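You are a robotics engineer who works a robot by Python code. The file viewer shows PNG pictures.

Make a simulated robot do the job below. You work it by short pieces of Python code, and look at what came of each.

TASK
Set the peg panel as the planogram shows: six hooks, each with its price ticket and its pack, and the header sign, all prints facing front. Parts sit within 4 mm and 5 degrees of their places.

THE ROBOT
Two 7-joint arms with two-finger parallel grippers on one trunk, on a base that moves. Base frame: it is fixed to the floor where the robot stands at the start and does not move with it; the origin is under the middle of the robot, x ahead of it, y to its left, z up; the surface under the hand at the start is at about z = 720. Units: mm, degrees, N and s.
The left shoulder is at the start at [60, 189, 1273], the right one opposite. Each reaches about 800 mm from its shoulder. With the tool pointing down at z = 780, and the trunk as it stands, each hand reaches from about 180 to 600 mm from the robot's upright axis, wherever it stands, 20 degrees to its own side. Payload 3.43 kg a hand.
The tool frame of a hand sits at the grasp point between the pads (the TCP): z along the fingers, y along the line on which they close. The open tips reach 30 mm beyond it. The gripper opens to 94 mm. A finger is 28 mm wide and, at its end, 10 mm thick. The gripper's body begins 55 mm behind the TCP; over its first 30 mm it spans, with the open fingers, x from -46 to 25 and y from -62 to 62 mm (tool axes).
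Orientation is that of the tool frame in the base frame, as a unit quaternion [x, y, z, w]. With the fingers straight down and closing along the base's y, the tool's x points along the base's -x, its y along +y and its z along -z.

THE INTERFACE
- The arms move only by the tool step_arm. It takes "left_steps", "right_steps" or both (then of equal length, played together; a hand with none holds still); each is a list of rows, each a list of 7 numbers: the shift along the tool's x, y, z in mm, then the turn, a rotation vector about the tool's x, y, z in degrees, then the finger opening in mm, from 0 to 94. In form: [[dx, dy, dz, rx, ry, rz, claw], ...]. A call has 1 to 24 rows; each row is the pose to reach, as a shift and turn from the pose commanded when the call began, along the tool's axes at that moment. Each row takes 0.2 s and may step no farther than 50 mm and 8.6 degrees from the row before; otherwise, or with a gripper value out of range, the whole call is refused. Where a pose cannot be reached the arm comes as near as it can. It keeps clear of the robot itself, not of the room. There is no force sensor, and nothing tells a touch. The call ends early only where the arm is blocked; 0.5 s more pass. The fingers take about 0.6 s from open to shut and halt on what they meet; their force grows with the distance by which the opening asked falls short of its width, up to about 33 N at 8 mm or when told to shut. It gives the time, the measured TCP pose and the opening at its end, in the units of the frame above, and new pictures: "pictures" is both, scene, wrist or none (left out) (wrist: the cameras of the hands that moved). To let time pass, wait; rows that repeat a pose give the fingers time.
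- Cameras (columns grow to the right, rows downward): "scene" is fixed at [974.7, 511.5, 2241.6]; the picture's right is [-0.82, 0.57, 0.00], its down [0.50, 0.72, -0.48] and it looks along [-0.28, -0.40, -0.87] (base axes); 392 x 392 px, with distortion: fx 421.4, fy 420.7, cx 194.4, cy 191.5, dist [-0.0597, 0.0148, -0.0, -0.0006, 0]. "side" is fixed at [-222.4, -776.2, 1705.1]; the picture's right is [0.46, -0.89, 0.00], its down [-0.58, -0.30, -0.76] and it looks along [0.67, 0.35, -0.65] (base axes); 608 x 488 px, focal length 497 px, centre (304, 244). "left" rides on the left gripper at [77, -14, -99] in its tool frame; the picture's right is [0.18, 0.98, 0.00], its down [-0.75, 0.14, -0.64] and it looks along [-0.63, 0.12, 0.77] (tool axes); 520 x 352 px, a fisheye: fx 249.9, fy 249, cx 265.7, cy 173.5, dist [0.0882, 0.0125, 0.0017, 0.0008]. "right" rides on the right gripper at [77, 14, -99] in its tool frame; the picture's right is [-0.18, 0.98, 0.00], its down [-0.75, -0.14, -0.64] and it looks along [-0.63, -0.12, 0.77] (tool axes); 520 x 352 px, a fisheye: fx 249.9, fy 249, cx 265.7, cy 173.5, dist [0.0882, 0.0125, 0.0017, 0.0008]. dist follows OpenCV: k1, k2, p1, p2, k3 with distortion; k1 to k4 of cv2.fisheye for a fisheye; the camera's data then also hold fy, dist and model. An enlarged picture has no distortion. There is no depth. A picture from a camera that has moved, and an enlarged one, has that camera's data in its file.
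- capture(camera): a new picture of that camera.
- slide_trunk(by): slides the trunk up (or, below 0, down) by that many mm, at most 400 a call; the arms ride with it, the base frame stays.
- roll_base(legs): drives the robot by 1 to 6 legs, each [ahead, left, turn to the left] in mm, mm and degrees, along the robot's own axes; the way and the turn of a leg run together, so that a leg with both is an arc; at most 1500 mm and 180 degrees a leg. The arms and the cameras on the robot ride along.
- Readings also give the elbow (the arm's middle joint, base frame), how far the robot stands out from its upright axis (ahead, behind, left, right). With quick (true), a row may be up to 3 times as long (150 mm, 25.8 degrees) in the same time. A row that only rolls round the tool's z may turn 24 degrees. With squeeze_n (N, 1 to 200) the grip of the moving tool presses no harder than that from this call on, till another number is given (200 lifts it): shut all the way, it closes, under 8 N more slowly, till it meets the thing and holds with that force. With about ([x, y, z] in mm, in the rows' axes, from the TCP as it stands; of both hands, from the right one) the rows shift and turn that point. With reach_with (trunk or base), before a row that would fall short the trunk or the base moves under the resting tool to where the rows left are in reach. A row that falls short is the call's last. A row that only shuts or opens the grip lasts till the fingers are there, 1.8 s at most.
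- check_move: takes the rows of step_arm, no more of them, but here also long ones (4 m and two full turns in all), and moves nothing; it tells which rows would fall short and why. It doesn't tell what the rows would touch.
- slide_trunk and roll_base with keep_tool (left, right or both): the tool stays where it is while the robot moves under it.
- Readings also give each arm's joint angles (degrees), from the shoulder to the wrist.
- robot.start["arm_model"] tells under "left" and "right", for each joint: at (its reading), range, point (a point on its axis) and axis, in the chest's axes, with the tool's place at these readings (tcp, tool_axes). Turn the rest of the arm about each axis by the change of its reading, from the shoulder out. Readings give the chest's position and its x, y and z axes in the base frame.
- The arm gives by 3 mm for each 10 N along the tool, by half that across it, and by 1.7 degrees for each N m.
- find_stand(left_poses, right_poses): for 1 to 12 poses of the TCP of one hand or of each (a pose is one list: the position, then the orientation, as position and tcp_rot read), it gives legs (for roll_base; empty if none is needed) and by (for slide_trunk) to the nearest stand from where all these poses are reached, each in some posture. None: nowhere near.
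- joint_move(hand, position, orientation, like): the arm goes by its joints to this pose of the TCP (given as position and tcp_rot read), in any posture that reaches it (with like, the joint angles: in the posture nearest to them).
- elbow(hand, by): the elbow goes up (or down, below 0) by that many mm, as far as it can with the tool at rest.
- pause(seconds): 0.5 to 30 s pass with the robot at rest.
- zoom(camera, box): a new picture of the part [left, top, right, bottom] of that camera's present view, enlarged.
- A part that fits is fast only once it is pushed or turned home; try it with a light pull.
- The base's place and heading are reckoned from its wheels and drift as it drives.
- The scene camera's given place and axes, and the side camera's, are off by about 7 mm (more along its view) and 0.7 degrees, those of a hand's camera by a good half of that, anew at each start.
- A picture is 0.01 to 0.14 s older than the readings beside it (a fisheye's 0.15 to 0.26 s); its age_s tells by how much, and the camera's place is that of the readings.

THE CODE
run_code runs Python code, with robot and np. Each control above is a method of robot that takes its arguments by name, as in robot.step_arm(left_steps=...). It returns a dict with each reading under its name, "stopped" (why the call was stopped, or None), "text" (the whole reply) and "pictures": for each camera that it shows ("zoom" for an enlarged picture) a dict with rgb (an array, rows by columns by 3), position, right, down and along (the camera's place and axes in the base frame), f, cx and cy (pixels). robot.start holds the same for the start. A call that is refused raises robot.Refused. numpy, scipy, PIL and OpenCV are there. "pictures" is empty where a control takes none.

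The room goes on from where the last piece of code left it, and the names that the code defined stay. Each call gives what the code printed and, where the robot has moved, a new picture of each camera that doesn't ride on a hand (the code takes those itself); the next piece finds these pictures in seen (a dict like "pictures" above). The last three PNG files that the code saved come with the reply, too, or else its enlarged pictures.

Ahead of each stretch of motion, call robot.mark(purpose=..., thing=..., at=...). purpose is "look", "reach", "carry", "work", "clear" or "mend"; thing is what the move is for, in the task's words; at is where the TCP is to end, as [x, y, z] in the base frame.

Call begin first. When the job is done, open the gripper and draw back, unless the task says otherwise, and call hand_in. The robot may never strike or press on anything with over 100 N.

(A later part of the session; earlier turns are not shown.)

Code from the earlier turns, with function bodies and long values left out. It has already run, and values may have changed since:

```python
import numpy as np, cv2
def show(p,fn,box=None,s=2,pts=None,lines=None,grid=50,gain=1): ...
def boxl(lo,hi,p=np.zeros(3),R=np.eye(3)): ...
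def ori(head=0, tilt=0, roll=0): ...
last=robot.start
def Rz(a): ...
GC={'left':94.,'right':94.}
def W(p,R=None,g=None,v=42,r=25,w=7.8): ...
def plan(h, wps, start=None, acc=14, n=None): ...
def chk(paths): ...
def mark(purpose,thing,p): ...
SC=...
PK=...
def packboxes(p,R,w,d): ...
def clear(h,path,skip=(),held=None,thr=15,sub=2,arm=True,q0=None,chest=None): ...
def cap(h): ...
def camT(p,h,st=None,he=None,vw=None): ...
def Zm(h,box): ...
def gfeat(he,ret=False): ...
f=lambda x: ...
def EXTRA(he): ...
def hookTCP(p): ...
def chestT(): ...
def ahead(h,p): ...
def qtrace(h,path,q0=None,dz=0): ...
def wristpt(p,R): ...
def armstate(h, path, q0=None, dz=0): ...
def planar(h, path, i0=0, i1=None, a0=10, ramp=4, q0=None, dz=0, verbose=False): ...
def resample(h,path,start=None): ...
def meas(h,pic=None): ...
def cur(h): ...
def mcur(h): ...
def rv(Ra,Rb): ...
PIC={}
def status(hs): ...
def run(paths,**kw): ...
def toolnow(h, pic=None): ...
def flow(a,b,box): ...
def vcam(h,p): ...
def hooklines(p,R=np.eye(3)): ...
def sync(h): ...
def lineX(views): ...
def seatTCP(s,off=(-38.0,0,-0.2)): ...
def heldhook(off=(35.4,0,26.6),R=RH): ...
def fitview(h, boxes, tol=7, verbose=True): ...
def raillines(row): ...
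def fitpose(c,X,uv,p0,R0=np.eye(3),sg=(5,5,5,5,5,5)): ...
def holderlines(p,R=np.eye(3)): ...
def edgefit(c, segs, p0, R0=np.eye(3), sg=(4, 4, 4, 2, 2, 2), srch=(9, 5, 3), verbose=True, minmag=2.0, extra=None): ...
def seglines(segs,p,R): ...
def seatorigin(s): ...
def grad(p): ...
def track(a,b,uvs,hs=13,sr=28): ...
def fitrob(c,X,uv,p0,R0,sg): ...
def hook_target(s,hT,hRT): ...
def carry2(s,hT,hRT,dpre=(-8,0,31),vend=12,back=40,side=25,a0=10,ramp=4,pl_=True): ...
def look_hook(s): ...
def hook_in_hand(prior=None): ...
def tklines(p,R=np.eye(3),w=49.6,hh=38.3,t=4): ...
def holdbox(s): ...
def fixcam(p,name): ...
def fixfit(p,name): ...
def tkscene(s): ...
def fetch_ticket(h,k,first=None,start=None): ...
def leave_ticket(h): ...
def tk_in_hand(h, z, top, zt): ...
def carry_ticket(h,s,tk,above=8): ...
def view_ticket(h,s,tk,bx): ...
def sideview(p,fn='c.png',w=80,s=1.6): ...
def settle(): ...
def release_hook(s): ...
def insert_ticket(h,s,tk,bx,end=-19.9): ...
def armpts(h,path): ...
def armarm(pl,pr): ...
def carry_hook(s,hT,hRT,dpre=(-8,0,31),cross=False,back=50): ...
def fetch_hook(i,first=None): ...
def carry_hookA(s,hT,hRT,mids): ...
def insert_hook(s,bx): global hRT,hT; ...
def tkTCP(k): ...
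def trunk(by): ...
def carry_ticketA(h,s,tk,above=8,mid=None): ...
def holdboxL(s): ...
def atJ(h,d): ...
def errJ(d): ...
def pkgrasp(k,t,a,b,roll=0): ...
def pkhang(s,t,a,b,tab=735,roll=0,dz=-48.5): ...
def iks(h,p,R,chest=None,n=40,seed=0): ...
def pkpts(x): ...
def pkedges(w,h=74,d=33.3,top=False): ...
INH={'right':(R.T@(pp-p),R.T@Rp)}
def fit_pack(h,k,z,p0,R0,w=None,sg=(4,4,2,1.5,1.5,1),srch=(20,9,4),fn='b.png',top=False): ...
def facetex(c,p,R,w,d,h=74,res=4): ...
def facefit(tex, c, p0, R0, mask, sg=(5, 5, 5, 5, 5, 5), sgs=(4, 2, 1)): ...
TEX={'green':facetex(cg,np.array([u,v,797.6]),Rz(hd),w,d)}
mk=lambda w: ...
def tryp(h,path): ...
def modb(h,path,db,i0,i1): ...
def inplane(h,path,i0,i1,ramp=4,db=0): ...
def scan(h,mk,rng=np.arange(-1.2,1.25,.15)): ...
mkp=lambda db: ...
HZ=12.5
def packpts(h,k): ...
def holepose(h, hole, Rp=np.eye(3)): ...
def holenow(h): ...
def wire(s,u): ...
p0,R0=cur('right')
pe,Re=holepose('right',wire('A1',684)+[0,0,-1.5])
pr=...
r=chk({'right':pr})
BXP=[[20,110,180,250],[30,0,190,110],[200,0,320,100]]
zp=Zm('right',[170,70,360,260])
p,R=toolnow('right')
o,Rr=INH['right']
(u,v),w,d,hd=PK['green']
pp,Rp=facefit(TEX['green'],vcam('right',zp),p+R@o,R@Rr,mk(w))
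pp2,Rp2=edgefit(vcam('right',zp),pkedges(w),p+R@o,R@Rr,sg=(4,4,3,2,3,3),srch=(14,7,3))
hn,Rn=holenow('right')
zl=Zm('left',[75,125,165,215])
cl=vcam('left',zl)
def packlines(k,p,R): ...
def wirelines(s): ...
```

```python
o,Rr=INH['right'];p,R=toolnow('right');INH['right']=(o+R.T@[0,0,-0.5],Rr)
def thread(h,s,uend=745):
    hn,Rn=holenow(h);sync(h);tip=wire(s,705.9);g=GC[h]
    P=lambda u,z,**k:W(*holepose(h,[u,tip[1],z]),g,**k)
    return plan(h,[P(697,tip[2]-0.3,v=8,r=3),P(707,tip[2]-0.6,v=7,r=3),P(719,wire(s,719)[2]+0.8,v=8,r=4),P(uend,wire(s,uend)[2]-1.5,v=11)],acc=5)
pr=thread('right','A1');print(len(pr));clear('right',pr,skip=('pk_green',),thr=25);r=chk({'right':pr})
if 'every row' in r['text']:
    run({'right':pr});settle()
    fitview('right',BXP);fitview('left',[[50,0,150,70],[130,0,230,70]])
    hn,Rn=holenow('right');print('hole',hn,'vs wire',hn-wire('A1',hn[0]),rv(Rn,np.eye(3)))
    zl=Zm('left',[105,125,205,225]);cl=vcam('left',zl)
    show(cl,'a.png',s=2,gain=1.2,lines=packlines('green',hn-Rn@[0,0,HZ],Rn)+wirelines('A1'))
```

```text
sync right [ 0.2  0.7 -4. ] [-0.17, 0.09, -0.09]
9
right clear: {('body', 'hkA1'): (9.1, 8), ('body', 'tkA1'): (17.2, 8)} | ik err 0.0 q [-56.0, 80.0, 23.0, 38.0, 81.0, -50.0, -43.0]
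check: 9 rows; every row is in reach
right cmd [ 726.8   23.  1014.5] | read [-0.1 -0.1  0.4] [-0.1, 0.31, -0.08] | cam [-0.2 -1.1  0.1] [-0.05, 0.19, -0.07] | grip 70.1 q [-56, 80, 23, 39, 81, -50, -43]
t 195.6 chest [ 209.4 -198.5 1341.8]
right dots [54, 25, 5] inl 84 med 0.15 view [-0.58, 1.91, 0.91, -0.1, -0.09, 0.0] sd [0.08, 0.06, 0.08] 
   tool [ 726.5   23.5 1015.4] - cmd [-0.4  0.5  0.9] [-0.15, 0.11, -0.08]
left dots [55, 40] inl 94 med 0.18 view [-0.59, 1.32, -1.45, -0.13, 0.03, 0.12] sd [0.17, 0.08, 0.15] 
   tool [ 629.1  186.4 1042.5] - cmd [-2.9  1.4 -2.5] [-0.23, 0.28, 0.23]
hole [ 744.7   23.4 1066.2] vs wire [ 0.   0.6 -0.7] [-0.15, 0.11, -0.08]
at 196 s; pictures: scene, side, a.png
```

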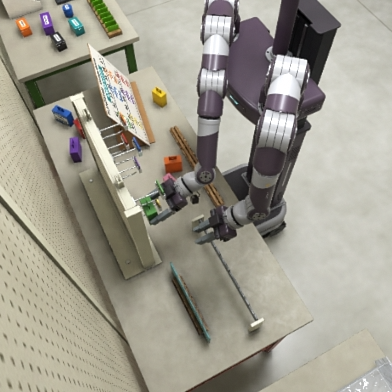

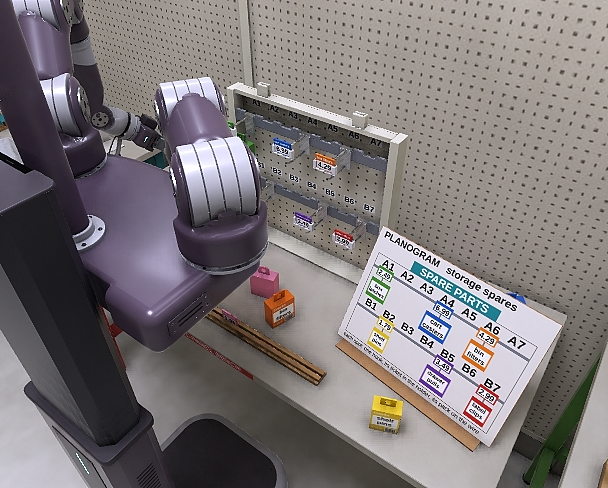

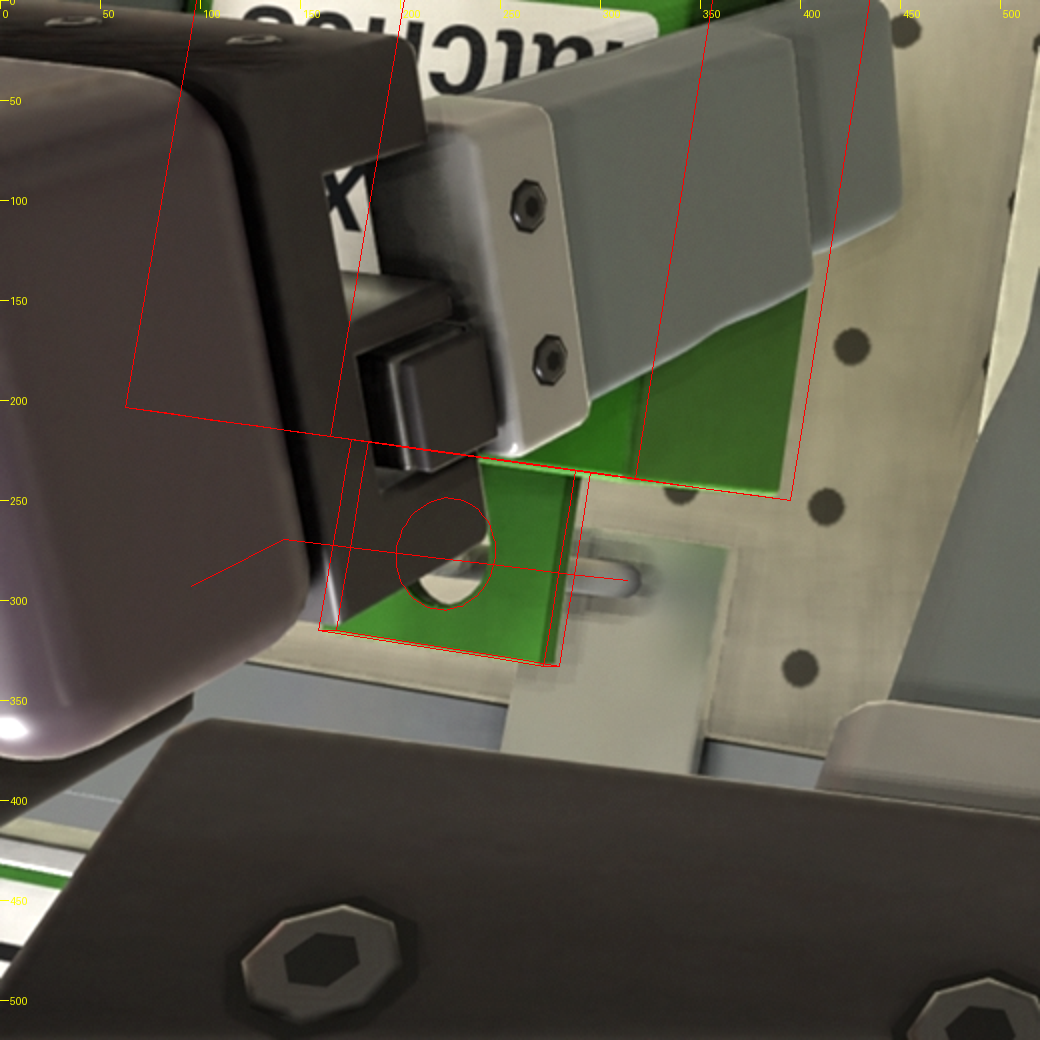

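```python
def setdown(h,s,k):
    hn,Rn=holenow(h);sync(h);p,R=holepose(h,wire(s,hn[0])+[0,0,-4.9])
    run({h:[(p,R,GC[h])]*2})
    mark('clear',k+' pack, hung on '+s,p+[-70,0,0])
    go=min(PK[k][1]+20,94);run({h:[(p,R,go)]})
    SC['pk_'+k]=packboxes(wire(s,hn[0])+[0,0,-5-HZ],np.eye(3),*PK[k][1:3])
setdown('right','A1','green')
settle();zl=Zm('left',[105,95,215,205]);cl=vcam('left',zl);show(cl,'a.png',s=2,gain=1.2,lines=packlines('green',wire('A1',744.7)+[0,0,-17.5],np.eye(3)))
TY=(61,18,39)
py,Ry=pkgrasp('yellow',*TY);prey=py+Rz(PK['yellow'][3])@[-45,0,55]
p0,R0=cur('right')
pr=plan('right',[W(p0+[-50,0,0],R0,88,v=24,r=15),W([615,-50,995],ori(3,65),86,v=42,r=40),W([590,-200,960],ori(5,63),84,v=44,r=50),W([560,-400,915],ori(8,61),82,v=42,r=45),W([505,-545,895],ori(14,60),82,v=26,r=45),W([420,-630,860],Ry,80,v=34,r=30),W(prey,Ry,80,v=26)])
print(len(pr));qtrace('right',pr);clear('right',pr,thr=40);chk({'right':pr})
```

```text
sync right [-0.4  0.5  0.9] [-0.15, 0.11, -0.08]
right cmd [ 726.6   23.  1011.1] | read [ 0.7 -1.8 -0.3] [0.34, -0.02, 0.33] | cam [ 1.7 -1.4 -0.6] [0.28, -0.15, 0.35] | grip 70.1 q [-56, 80, 24, 38, 80, -49, -41]
t 196.6 chest [ 209.2 -198.8 1341.9]
right cmd [ 726.6   23.  1011.1] | read [ 0.6 -2.   0.2] [0.26, -0.18, 0.26] | cam [ 1.4 -1.6 -2.2] [0.25, -0.11, 0.44] | grip 88.8 q [-56, 81, 24, 38, 80, -49, -41]
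t 197.2 chest [ 209.5 -198.5 1341.8]
28
   0 [ 718.   23. 1011.] [-57.  80.  24.  39.  81. -50. -41.] 0.0
   1 [ 697.   23. 1011.] [-59.  77.  27.  42.  81. -52. -38.] 0.0
   2 [ 676.   19. 1010.] [-61.  73.  31.  45.  80. -54. -34.] 0.0
   3 [ 655.   -3. 1005.] [-62.  67.  39.  50.  75. -55. -26.] 0.0
   4 [630. -34. 999.] [-63.  61.  47.  56.  69. -58. -17.] 0.0
   5 [613. -70. 990.] [-63.  57.  54.  60.  63. -60.  -9.] 0.0
   6 [ 605. -110.  981.] [-60.  54.  60.  64.  57. -63.  -2.] 0.0
   7 [ 598. -151.  971.] [-57.  52.  65.  67.  51. -66.   3.] 0.0
   8 [ 591. -192.  962.] [-52.  52.  70.  69.  44. -70.   8.] 0.0
   9 [ 585. -232.  953.] [-45.  52.  74.  70.  36. -75.  10.] 0.0
   10 [ 579. -271.  944.] [-36.  54.  77.  70.  27. -80.  10.] 0.0
   11 [ 573. -311.  935.] [-24.  56.  79.  69.  15. -86.   7.] 0.0
   12 [ 567. -350.  926.] [ -7.  59.  80.  68.  -0. -88.  -0.] 0.0
   13 [ 561. -386.  918.] [ 11.  61.  80.  66. -17. -87.  -9.] 0.0
   14 [ 554. -412.  914.] [ 25.  62.  79.  66. -29. -84. -15.] 0.0
   15 [ 546. -436.  910.] [ 37.  63.  78.  65. -40. -80. -19.] 0.0
   16 [ 538. -459.  907.] [ 47.  64.  76.  64. -50. -75. -21.] 0.0
   17 [ 529. -482.  904.] [ 56.  64.  74.  63. -59. -70. -21.] 0.0
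   18 [ 520. -506.  900.] [ 63.  65.  71.  62. -67. -67. -20.] 0.0
   19 [ 510. -528.  897.] [ 69.  67.  68.  61. -74. -64. -17.] 0.0
   20 [ 497. -549.  891.] [ 74.  69.  64.  59. -82. -61. -14.] 0.0
   21 [ 477. -573.  883.] [ 80.  73.  59.  57. -92. -60. -10.] 0.0
   22 [ 454. -596.  874.] [  86.   77.   54.   53. -102.  -60.   -5.] 0.0
   23 [ 432. -617.  864.] [  90.   82.   47.   49. -112.  -61.    1.] 0.0
   24 [ 413. -630.  851.] [  93.   88.   43.   45. -117.  -63.    4.] 0.0
   25 [ 397. -635.  834.] [  96.   94.   38.   41. -122.  -64.    6.] 0.0
   26 [ 383. -638.  819.] [  99.  100.   34.   37. -125.  -66.    8.] 0.0
   27 [ 378. -639.  813.] [  99.  102.   33.   35. -126.  -67.    9.] 0.0
right clear: {('body', 'hkA1'): (15.9, 0), ('body', 'tkA1'): (24.1, 0), ('fing', 'panel'): (34.2, 0), ('fing', 'pk_green'): (9.4, 1), ('fing', 'tkB2'): (35.4, 2.5), ('fing', 'pk_yellow'): (14.8, 25)} | ik err 0.0 q [99.0, 102.0, 32.0, 36.0, -126.0, -67.0, 9.0]
check: 28 rows; every row is in reach
at 198 s; pictures: scene, side, a.png
```

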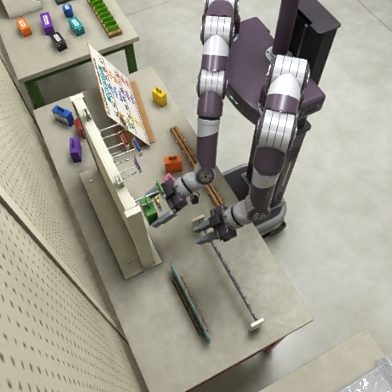

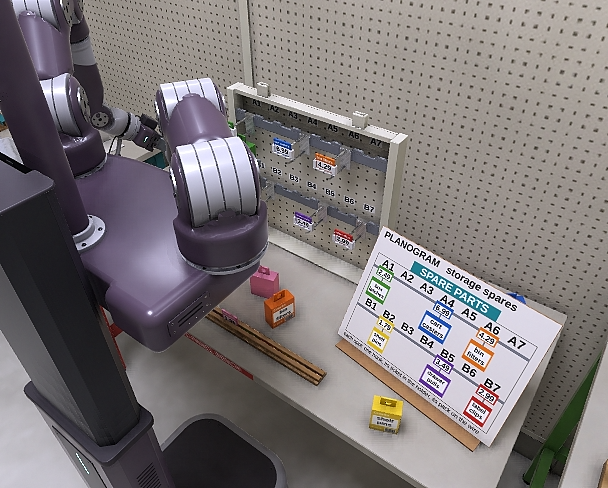

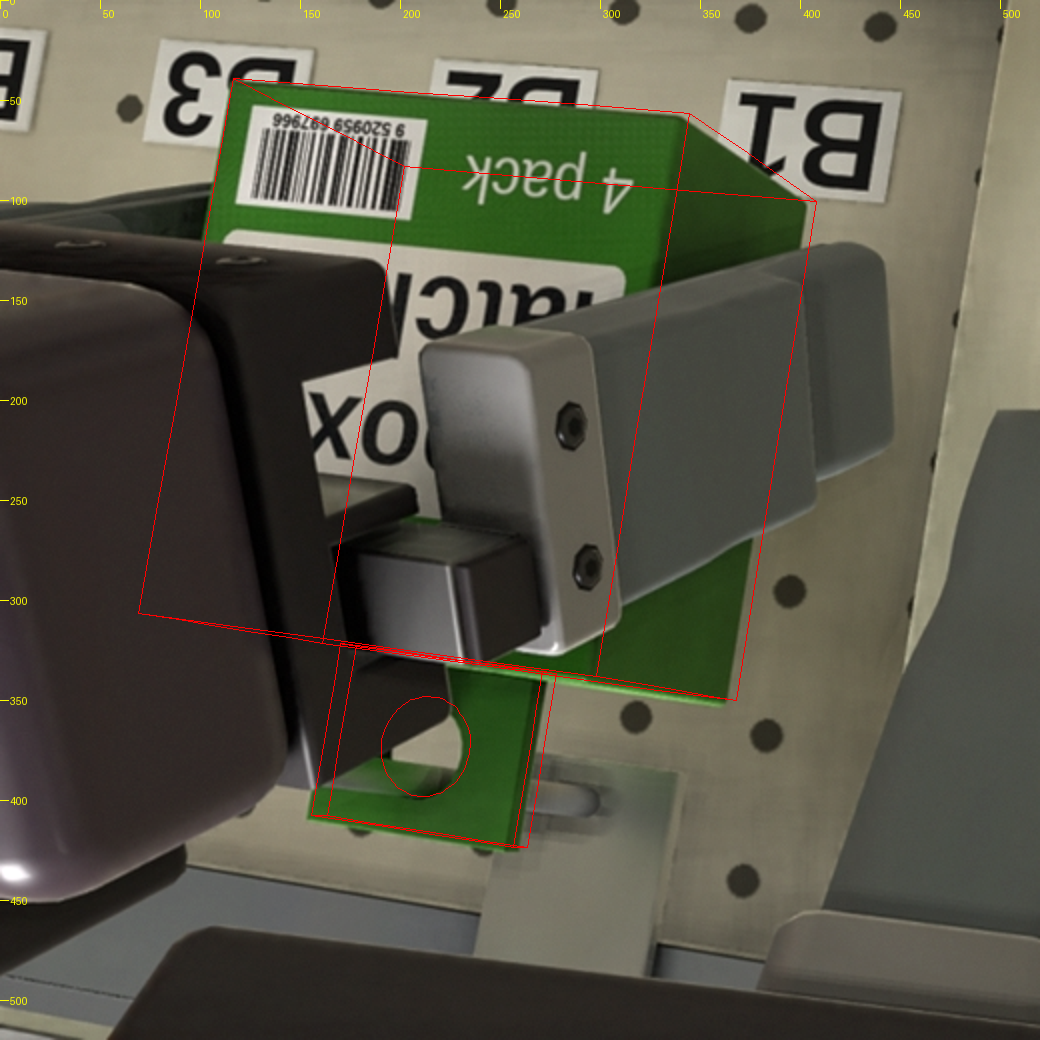

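```python
pa=plan('right',[W(p0+[-58,0,0],R0,89,v=26)])
prey=py+Rz(PK['yellow'][3])@[-48,0,58]
pr=plan('right',[W([615,-55,995],ori(3,65),86,v=46,r=40),W([590,-200,960],ori(5,63),84,v=47,r=50),W([560,-400,920],ori(8,61),82,v=42,r=45),W([505,-545,905],ori(14,60),82,v=29,r=45),W([415,-632,872],Ry,80,v=38,r=30),W(prey,Ry,80,v=32)],start=pa[-1])
print(len(pa),len(pr));clear('right',pa+pr,thr=30);r=chk({'right':pa+pr})
if 'every row' in r['text'] and len(pr)<=24:
    run({'right':pa});mark('reach','yellow pack',py);t0=last['t'];run({'right':pr});print('took',last['t']-t0);settle()
    PIC['right']=cap('right');(u,v),w,d,hd=PK['yellow']
    show(camT(PIC['right'],'right'),'b.png',lines=boxl((-d/2,-w/2,-73.5),(d/2,w/2,0),np.array([u,v,797]),Rz(hd)),s=2,gain=1.2)
```

```text
4 24
right clear: {('body', 'hkA1'): (15.9, 0), ('body', 'tkA1'): (24.1, 0), ('fing', 'pk_green'): (9.7, 0.5), ('fing', 'pk_yellow'): (22.1, 25)} | ik err 0.0 q [100.0, 101.0, 33.0, 36.0, -126.0, -67.0, 9.0]
check: 28 rows; every row is in reach
right cmd [ 668.6   23.  1011.1] | read [ 0.9 -3.1  0.5] [0.29, -0.18, 0.42] | cam [ 1.3 -2.8  0.4] [0.23, -0.13, 0.29] | grip 88.8 q [-62, 72, 32, 46, 80, -54, -33]
t 199.0 chest [ 209.3 -198.5 1341.8]
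right cmd [ 375.3 -640.5  816. ] | read [ 5.5 -1.7 -2.1] [0.02, -0.07, -0.02] | cam [ 4.1 -1.  -1.4] [0.02, 0.02, -0.03] | grip 80.3 q [99, 101, 33, 35, -125, -67, 9]
t 204.6 chest [ 206.1 -200.9 1343.4]
took 5.599999999999994
at 205 s; pictures: scene, side, b.png
```

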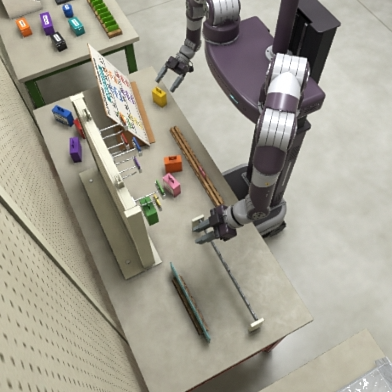

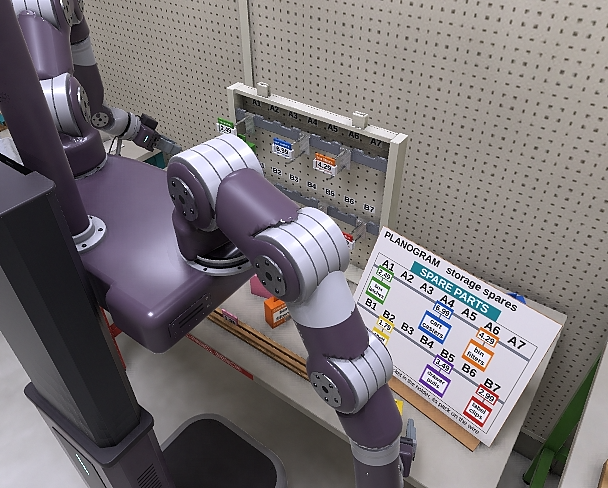

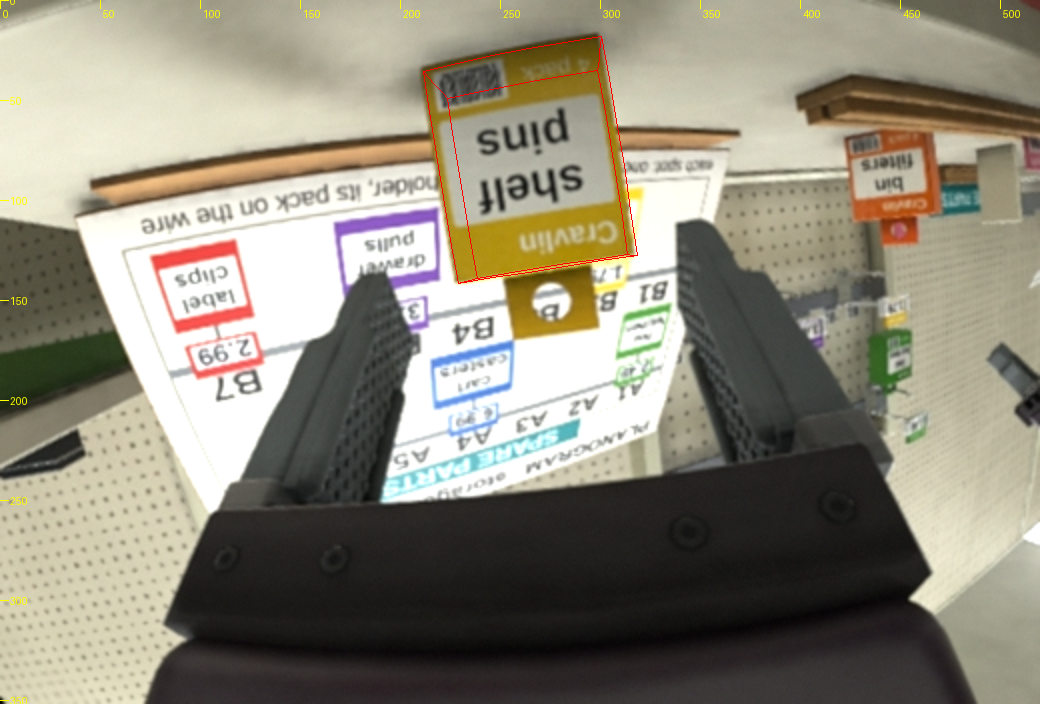

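```python
fitview('right',[[335,80,435,180],[335,150,435,250]])
zy=Zm('right',[185,5,355,175]);cy_=vcam('right',zy);(u,v),w,d,hd=PK['yellow']
def tabedges(): return [((-1.5,-16,0.5),(-1.5,-16,24.3)),((-1.5,16,0.5),(-1.5,16,24.3))]
pp,Rp=edgefit(cy_,pkedges(w,74,d,True),np.array([u,v,797.5]),Rz(hd),sg=(4,4,1.5,.3,.3,3),srch=(14,7,3))
show(cy_,'a.png',lines=packlines('yellow',pp,Rp),s=2,gain=1.2);print(rv(Rp,np.eye(3)))
```

```text
right dots [86, 36] inl 118 med 0.13 view [0.22, -0.41, 0.7, -0.1, -0.02, -0.03] sd [0.23, 0.15, 0.27] 
   tool [ 379.5 -642.   815.4] - cmd [ 4.2 -1.5 -0.6] [-0.09, -0.01, -0.07]
fit [ 436.  -617.1  797.2] d [-0.4, -1.54, -0.28, -0.29, 0.64, -0.23] sd [0.15, 0.06, 0.04, 0.07, 0.14, 0.22] n 222 inl 0.86
[-0.17, 0.69, 21.97]
at 205 s; pictures: a.png
```

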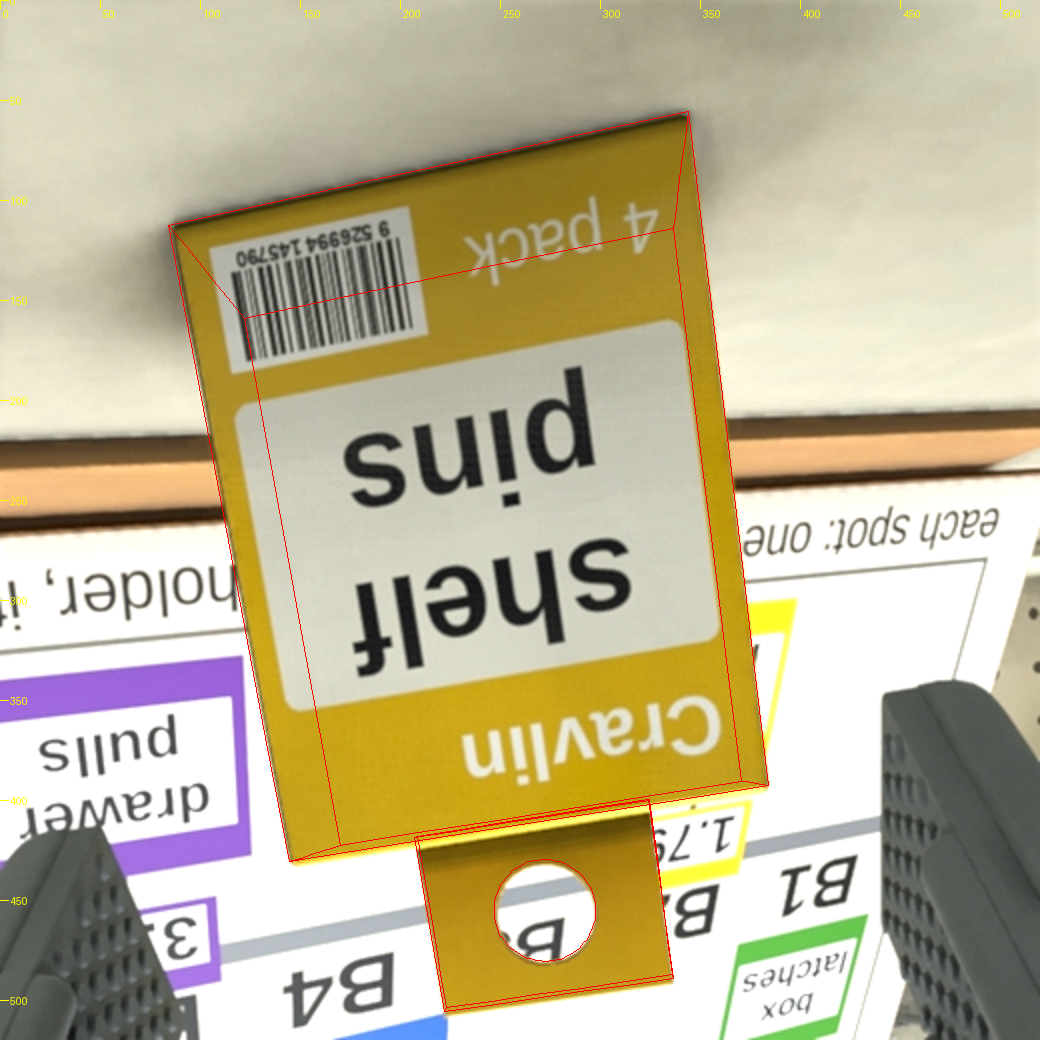

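```python
PK['yellow']=((436.0,-617.1),60,32.5,22.0);(u,v),w,d,hd=PK['yellow']
TEX['yellow']=facetex(cy_,pp,Rp,w,d)
sync('right');py,Ry=pkgrasp('yellow',61,25,38)
pr=plan('right',[W(py-Ry[:,2]*20+[0,0,3],Ry,78,v=24,r=12),W(py,Ry,76,v=14)])
clear('right',pr,thr=20);r=chk({'right':pr})
if 'every row' in r['text']:
    run({'right':pr});run({'right':[(py,Ry,w-10.)]});settle()
    fitview('right',[[335,80,455,200],[345,150,465,270]])
    zp=Zm('right',[170,70,360,260]);c=vcam('right',zp);p,R=toolnow('right')
    pa_,Ra_=facefit(TEX['yellow'],c,np.array([u,v,797.4]),Rz(hd),mk(w));print(pa_,rv(Ra_,Rz(hd)))
    pp,Rp=fit_pack('right','yellow',zp,np.array([u,v,797.5]),Rz(hd),sg=(4,4,1,1,1,1.5),srch=(14,7,3))
```

```text
sync right [ 4.2 -1.5 -0.6] [-0.09, -0.01, -0.07]
right clear: {('fing', 'pk_yellow'): (6.7, 4), ('fing', 'table'): (8.7, 4)} | ik err 0.0 q [93.0, 122.0, 20.0, 23.0, -121.0, -68.0, 14.0]
check: 5 rows; every row is in reach
right cmd [ 412.8 -626.5  759. ] | read [-3.3  0.3 -1.7] [0.5, -0.1, 0.32] | cam [-0.4 -0.7 -2.4] [0.29, -0.06, 0.44] | grip 76.4 q [93, 124, 18, 23, -122, -69, 15]
t 206.7 chest [ 206.3 -200.6 1343.4]
right cmd [ 412.8 -626.5  759. ] | read [-2.4  0.1 -2.2] [0.5, -0.1, 0.32] | cam [-0.9 -0.4 -2.7] [0.39, -0.1, 0.38] | grip 57.5 q [94, 124, 18, 22, -122, -69, 15]
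t 207.5 chest [ 206.3 -200.6 1343.5]
right dots [97, 71] inl 168 med 0.12 view [-1.01, 1.48, 1.17, 0.03, -0.03, -0.09] sd [0.34, 0.19, 0.26] 
   tool [ 410.9 -625.6  757.5] - cmd [-1.9  0.9 -1.5] [0.42, -0.14, 0.29]
face fit d [0.34, 2.78, 0.89, 0.4, -1.71, 4.38] rms 0.38
[ 436.3 -614.3  798.3] [0.4, -1.71, 4.38]
fit [ 437.4 -616.3  797.1] d [1.36, 0.84, -0.4, -0.25, 0.65, 0.61] sd [0.38, 0.11, 0.09, 0.14, 0.31, 1.01] n 156 inl 0.65
pack top centre from TCP [26.5  9.4 39.6] in tool axes [-48.2  -1.1   5.6] turn [-0.25, 0.65, 0.61]
at 208 s; pictures: scene, side, b.png
```

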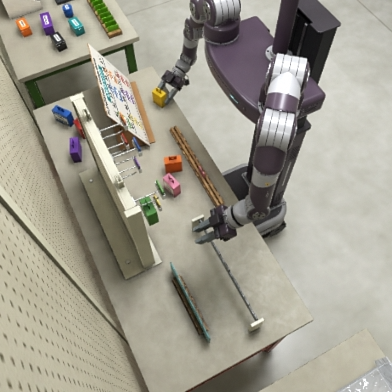

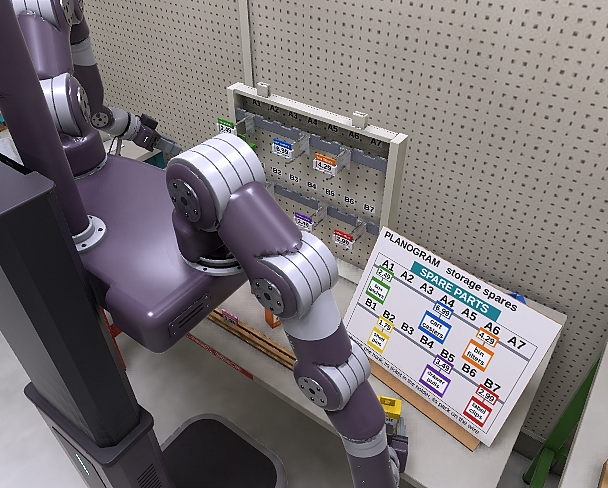

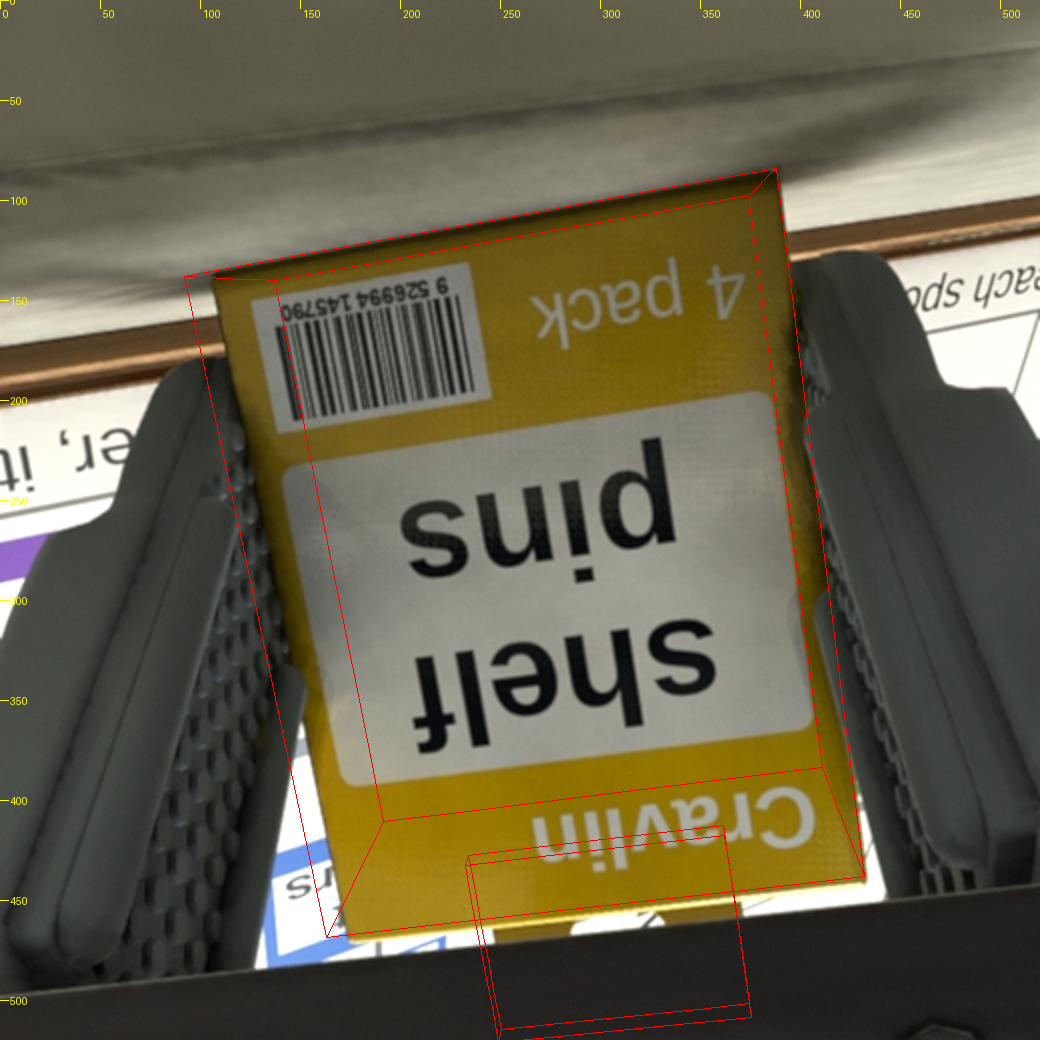

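```python
print({k:v for k,v in zp.items() if k!='rgb'})
fitview('left',[[50,0,150,70],[130,0,230,70]])
zl=Zm('left',[95,70,225,200]);cl=vcam('left',zl)
def hangedges(k,side):
    w,d=PK[k][1:3];s=side
    return pkedges(w,74,d,True)+[((d/2,s*w/2,-74),(d/2,s*w/2,0)),((-d/2,s*w/2,-74),(d/2,s*w/2,-74)),((-d/2,s*w/2,0),(d/2,s*w/2,0))]
pp,Rp=edgefit(cl,hangedges('green',1),wire('A1',744.7)+[0,0,-17.5],np.eye(3),sg=(3,1,1,2,2,4),srch=(7,4,3));print(rv(Rp,np.eye(3)))
show(cl,'a.png',s=2,gain=1.2,lines=packlines('green',pp,Rp))
pp,Rp=fit_pack('right','yellow',zp,np.array([u,v,797.5]),Rz(hd),w=57.3,sg=(4,4,1,1,1,1.5),srch=(14,7,3),top=True)
```

```text
{'position': array([ 197. , -691.3,  734.2]), 'right': array([-0.2,  1. ,  0.2]), 'down': array([-0.2, -0.2,  1. ]), 'along': array([1. , 0.1, 0.2]), 'f': 631.0, 'cx': 261.7, 'cy': 284.8, 'age_s': 0.227}
left dots [62, 40] inl 101 med 0.18 view [-1.06, -0.08, -1.85, -0.05, -0.02, 0.07] sd [0.16, 0.07, 0.14] 
   tool [ 628.6  185.4 1043.1] - cmd [-3.4  0.4 -1.9] [-0.17, 0.25, 0.24]
fit [ 745.4   21.7 1049.7] d [0.68, -1.15, 0.34, 0.77, 1.38, 0.93] sd [0.16, 0.13, 0.05, 0.07, 0.13, 0.06] n 347 inl 0.72
[0.77, 1.38, 0.93]
fit [ 435.1 -615.6  797.6] d [-0.89, 1.46, 0.09, 0.42, -1.17, 0.77] sd [0.09, 0.05, 0.03, 0.07, 0.17, 0.23] n 215 inl 0.7
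pack top centre from TCP [24.2 10.  40.1] in tool axes [-47.7   0.3   3.7] turn [0.42, -1.17, 0.77]
at 208 s; pictures: a.png, b.png
```

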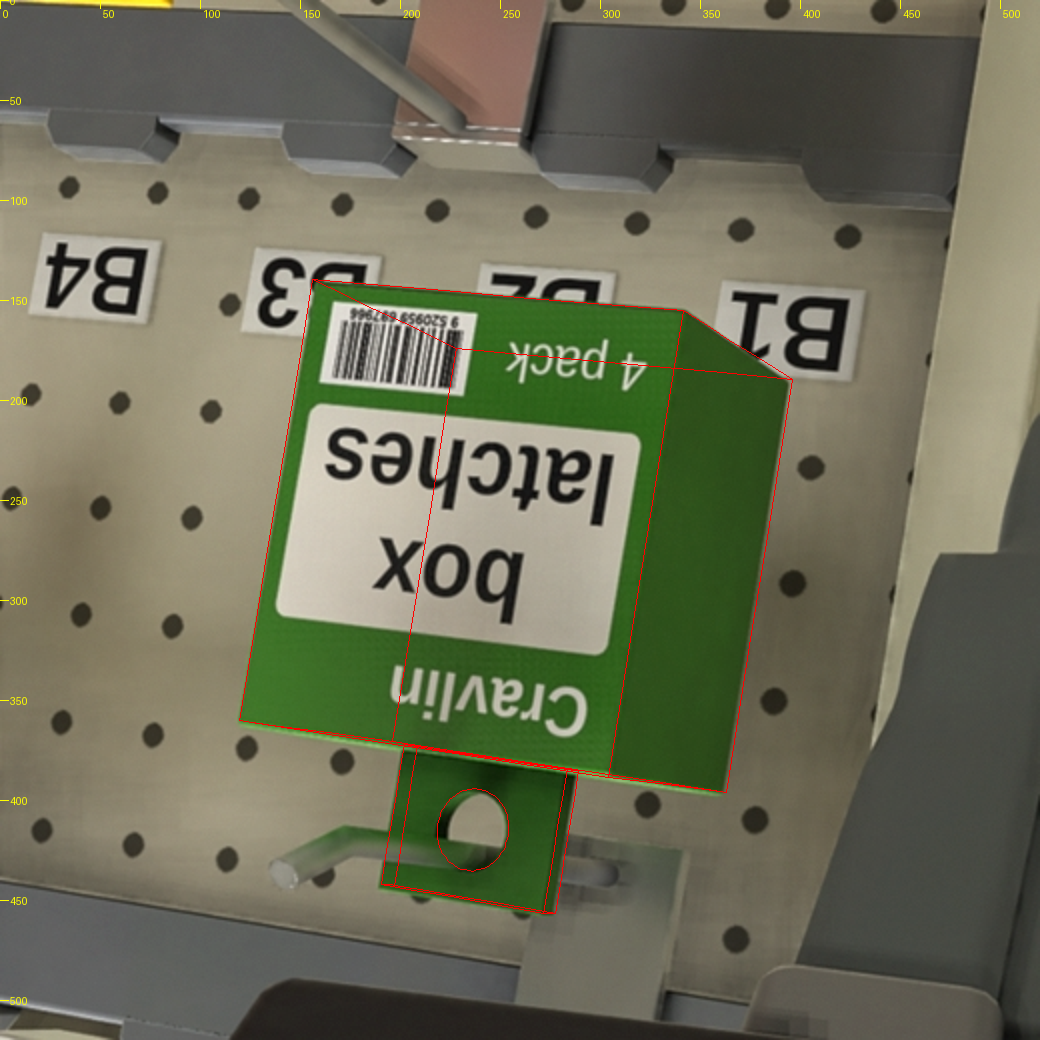

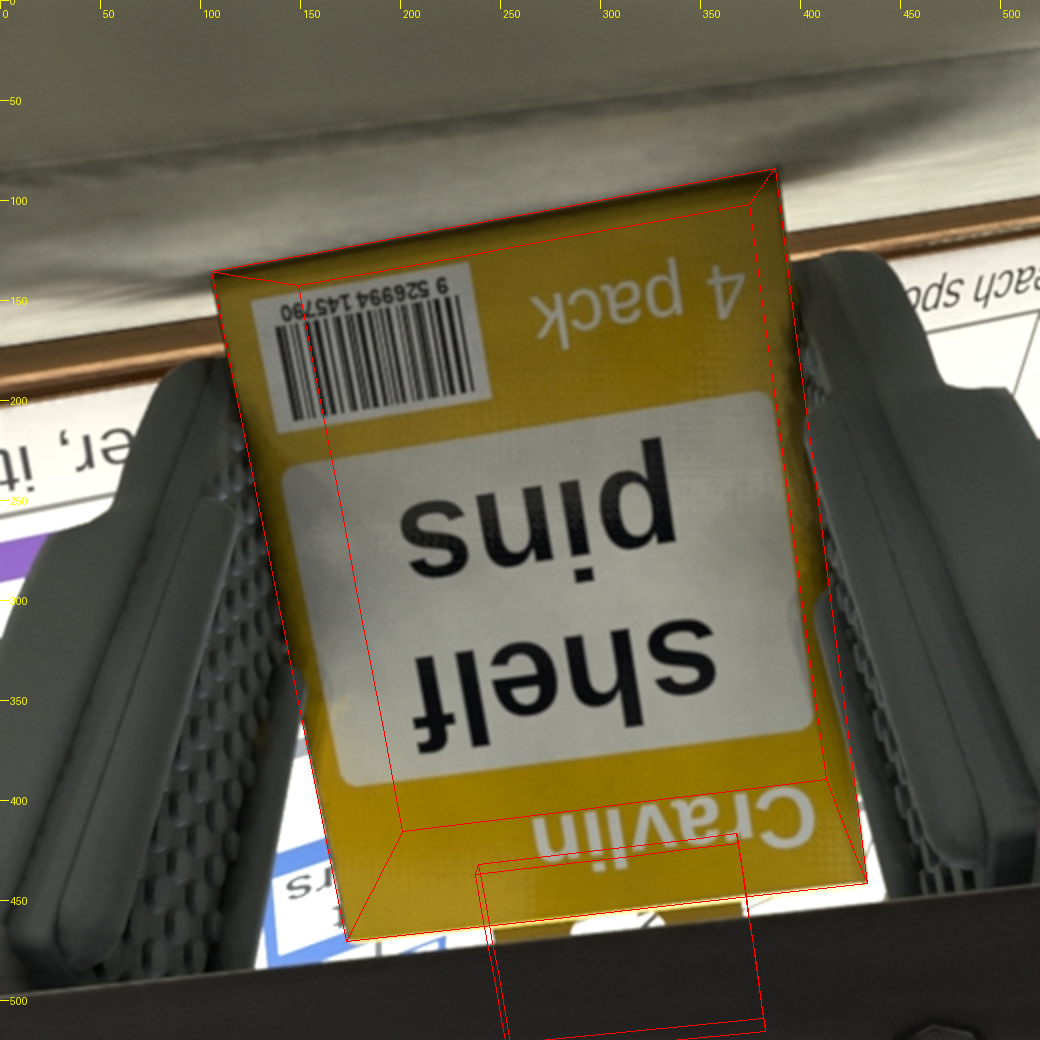

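```python
sync('right');p0,R0=cur('right');GC['right']=50.
pe,Re=holepose('right',wire('B2',684)+[0,0,-1.0]);print(pe,rv(Re,ori(0,61)))
DZ=140;pm=pe+[-45,0,DZ]
pr=plan('right',[W(p0+[3,0,45],R0,v=22,r=15),W([480,-580,865],ori(16,60),v=38,r=40),W([560,-410,905],ori(8,60),v=27,r=45),W([590,-200,950],ori(5,61),v=43,r=50),W(pm,Re,v=44)])
print(len(pr));qtrace('right',pr);clear('right',pr[2:],skip=('pk_yellow',),held=packpts('right','yellow'),thr=40);chk({'right':pr})
ch=(207,-200,0,1343-DZ)
seq=[(pm-[0,0,d],Re,60.) for d in (0,50,100,DZ)]+[(pe,Re,60.),(*holepose('right',wire('B2',742)),60.),(*holepose('right',wire('B2',742)+[0,0,-5]),80.)]
clear('right',seq,skip=('pk_yellow',),thr=40,chest=ch,q0=np.array([-60.,54,60,64,57,-63,-2]))
clear('left',[(cur('left')[0]-[0,0,DZ],cur('left')[1],30.)],thr=80,chest=ch)
```

```text
sync right [-1.9  0.9 -1.5] [0.42, -0.14, 0.29]
[657.  -37.  828.9] [0.38, 0.95, -0.49]
24
   0 [ 411. -626.  766.] [  93.  119.   23.   25. -121.  -68.   13.] 0.0
   1 [ 413. -626.  786.] [  93.  110.   30.   30. -120.  -66.   10.] 0.0
   2 [ 418. -623.  805.] [  92.  102.   36.   35. -117.  -64.    7.] 0.0
   3 [ 437. -609.  825.] [  89.   93.   45.   40. -110.  -61.    2.] 0.0
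   4 [ 461. -592.  847.] [  84.   84.   53.   46. -100.  -60.   -4.] 0.0
   5 [ 479. -574.  862.] [ 79.  78.  59.  50. -91. -60.  -8.] 0.0
   6 [ 492. -554.  871.] [ 75.  74.  64.  53. -84. -61. -12.] 0.0
   7 [ 503. -531.  877.] [ 70.  71.  68.  54. -76. -63. -16.] 0.0
   8 [ 514. -508.  882.] [ 64.  69.  72.  56. -68. -65. -18.] 0.0
   9 [ 525. -484.  888.] [ 56.  68.  75.  57. -59. -69. -20.] 0.0
   10 [ 536. -461.  893.] [ 47.  66.  78.  58. -50. -73. -19.] 0.0
   11 [ 547. -438.  898.] [ 36.  64.  80.  60. -39. -78. -17.] 0.0
   12 [ 555. -414.  904.] [ 24.  63.  81.  61. -28. -81. -13.] 0.0
   13 [ 563. -385.  910.] [  9.  61.  82.  62. -15. -84.  -7.] 0.0
   14 [ 569. -346.  919.] [-10.  59.  82.  64.   2. -85.   1.] 0.0
   15 [ 575. -305.  927.] [-26.  56.  80.  65.  17. -81.   7.] 0.0
   16 [ 581. -265.  936.] [-37.  54.  78.  66.  28. -76.   9.] 0.0
   17 [ 587. -224.  945.] [-46.  53.  74.  66.  37. -71.   9.] 0.0
   18 [ 592. -183.  952.] [-52.  53.  70.  64.  45. -66.   6.] 0.0
   19 [ 598. -141.  957.] [-57.  55.  64.  62.  54. -61.   0.] 0.0
   20 [604. -99. 962.] [-61.  58.  58.  58.  62. -57.  -6.] 0.0
   21 [608. -65. 966.] [-63.  62.  52.  55.  69. -55. -13.] 0.0
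   22 [611. -44. 968.] [-64.  64.  48.  52.  73. -54. -17.] 0.0
   23 [612. -37. 969.] [-64.  65.  46.  52.  75. -54. -19.] 0.0
right clear: {('held', 'hkB2'): (34.9, 21), ('held', 'tkB2'): (37.0, 21)} | ik err 0.0 q [-64.0, 64.0, 49.0, 49.0, 76.0, -54.0, -20.0]
check: 24 rows; every row is in reach
right clear: {('fing', 'rack'): (28.6, 3), ('body', 'rack'): (31.0, 3), ('cam', 'tk_orange'): (26.7, 3), ('body', 'hkB2'): (14.5, 5), ('body', 'tkB2'): (18.3, 5), ('fing', 'hkB2'): (35.7, 5)} | ik err 0.0 q [-52.0, 78.0, 33.0, 42.0, 71.0, -47.0, -29.0]
left clear: {} | ik err 0.0 q [48.0, 38.0, 47.0, 87.0, -72.0, -45.0, 9.0]
at 208 s; pictures: scene, side
```

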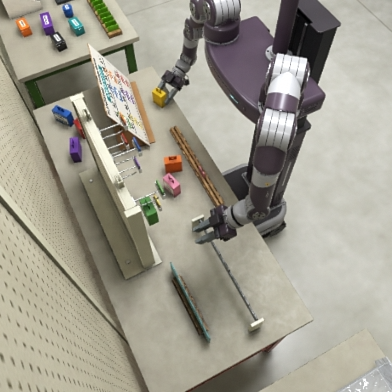

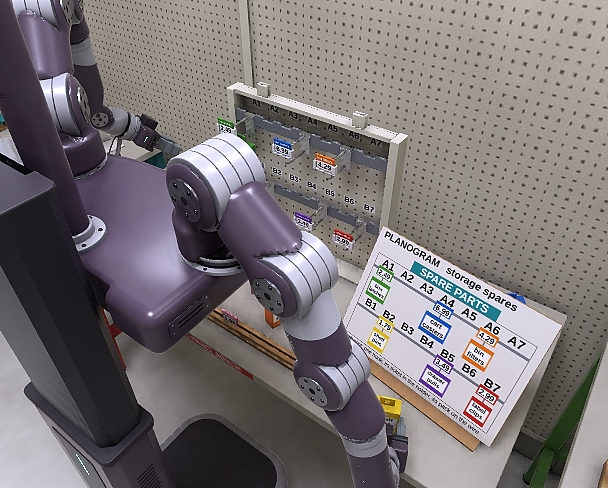

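```python
SC.pop('tk_orange',None)
mark('carry','yellow pack to the wire of B2',holepose('right',wire('B2',742))[0])
if run({'right':pr}):
    trunk(-DZ);settle()
    PIC['right']=cap('right');PIC['left']=cap('left')
    show(camT(PIC['right'],'right'),'a.png',s=2,gain=1.2);show(camT(PIC['left'],'left'),'b.png',s=2,gain=1.2)
```

```text
right cmd [612.  -37.  968.9] | read [ 2.3 -0.4 -1.7] [0.17, 0.32, 0.27] | cam [ 2.6  0.8 -2.8] [0.04, 0.34, 0.21] | grip 56.4 q [-64, 65, 47, 51, 74, -54, -18]
t 213.9 chest [ 207.7 -198.2 1343.7]
trunk moved [  -0.4   -0.4 -139.8] None []
left cmd [631.6 185.3 905. ] | read [-2.6  0.3 -1.7] [-0.12, 0.4, 0.34] | cam [-1.8  0.5 -1.2] [-0.05, 0.27, 0.2] | grip 29.9 q [48, 38, 48, 87, -72, -46, 9]
right cmd [611.6 -36.7 828.9] | read [ 3.  -1.2 -1.6] [-0.13, 0.46, 0.1] | cam [ 3.3 -0.5 -3.1] [-0.13, 0.47, 0.04] | grip 56.4 q [-64, 65, 48, 49, 75, -54, -19]
t 217.1 chest [ 207.7 -198.3 1208.9]
at 218 s; pictures: scene, side, a.png, b.png
```

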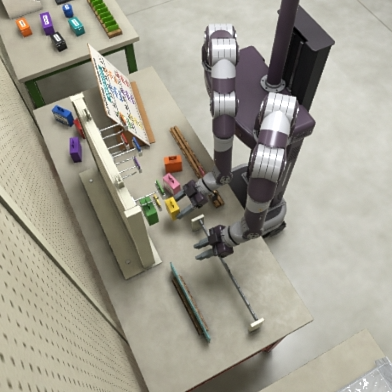

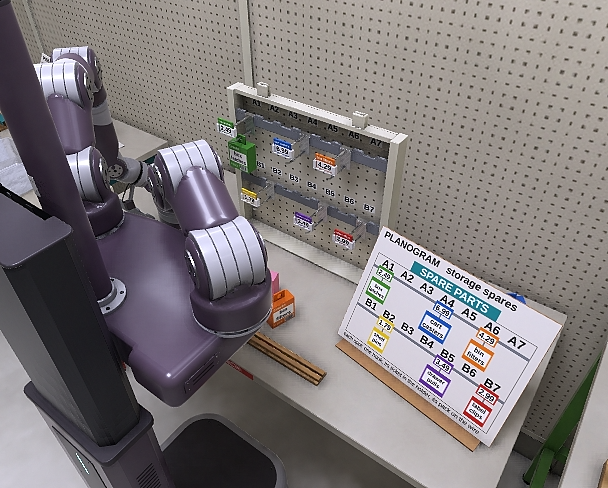

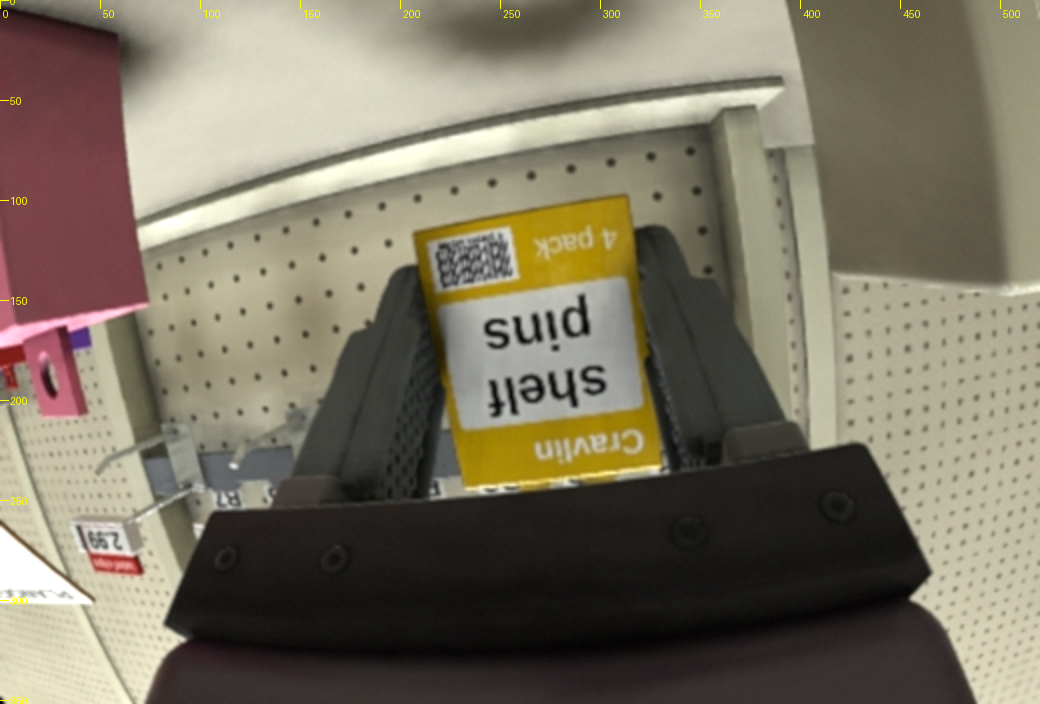

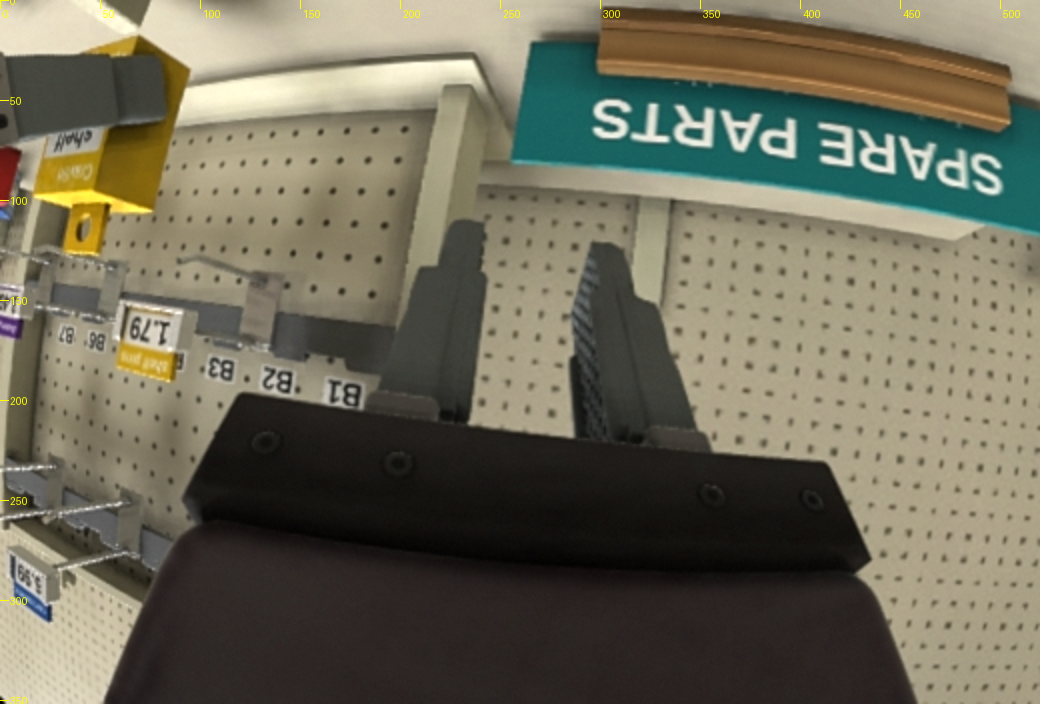

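```python
BXPB=[[70,100,200,230],[200,60,360,140]]
fitview('right',BXPB);fitview('left',[[85,50,215,150],[20,160,130,260]])
hn,Rn=holenow('right');print('hole by grasp',hn,rv(Rn,np.eye(3)),'wire tip',wire('B2',705.9))
zl=Zm('left',[10,60,130,180]);cl=vcam('left',zl)
show(cl,'a.png',s=2,gain=1.2,lines=packlines('yellow',hn-Rn@[0,0,HZ],Rn)+wirelines('B2'))
ZSG=[vcam('left',Zm('left',b)) for b in ([245,0,355,110],[340,0,450,110],[409,10,519,120])]
show(ZSG[0],'b.png',s=2,lines=boxl((738,143,731.6),(741,441.5,806.2)))
```

```text
right dots [50, 12] inl 62 med 0.13 view [-1.1, 0.97, 1.61, 0.03, -0.11, 0.03] sd [0.11, 0.14, 0.21] 
   tool [613.9 -36.  827.3] - cmd [ 2.3  0.7 -1.6] [-0.11, 0.37, 0.08]
left dots [62, 61] inl 120 med 0.15 view [-1.25, 0.51, -1.13, -0.18, 0.03, 0.06] sd [0.12, 0.07, 0.13] 
   tool [629.1 186.4 902.6] - cmd [-2.5  1.1 -2.4] [-0.24, 0.31, 0.26]
hole by grasp [641.3 -36.1 879.1] [-0.11, 0.37, 0.08] wire tip [705.9 -37.2 881.9]
at 218 s; pictures: a.png, b.png
```

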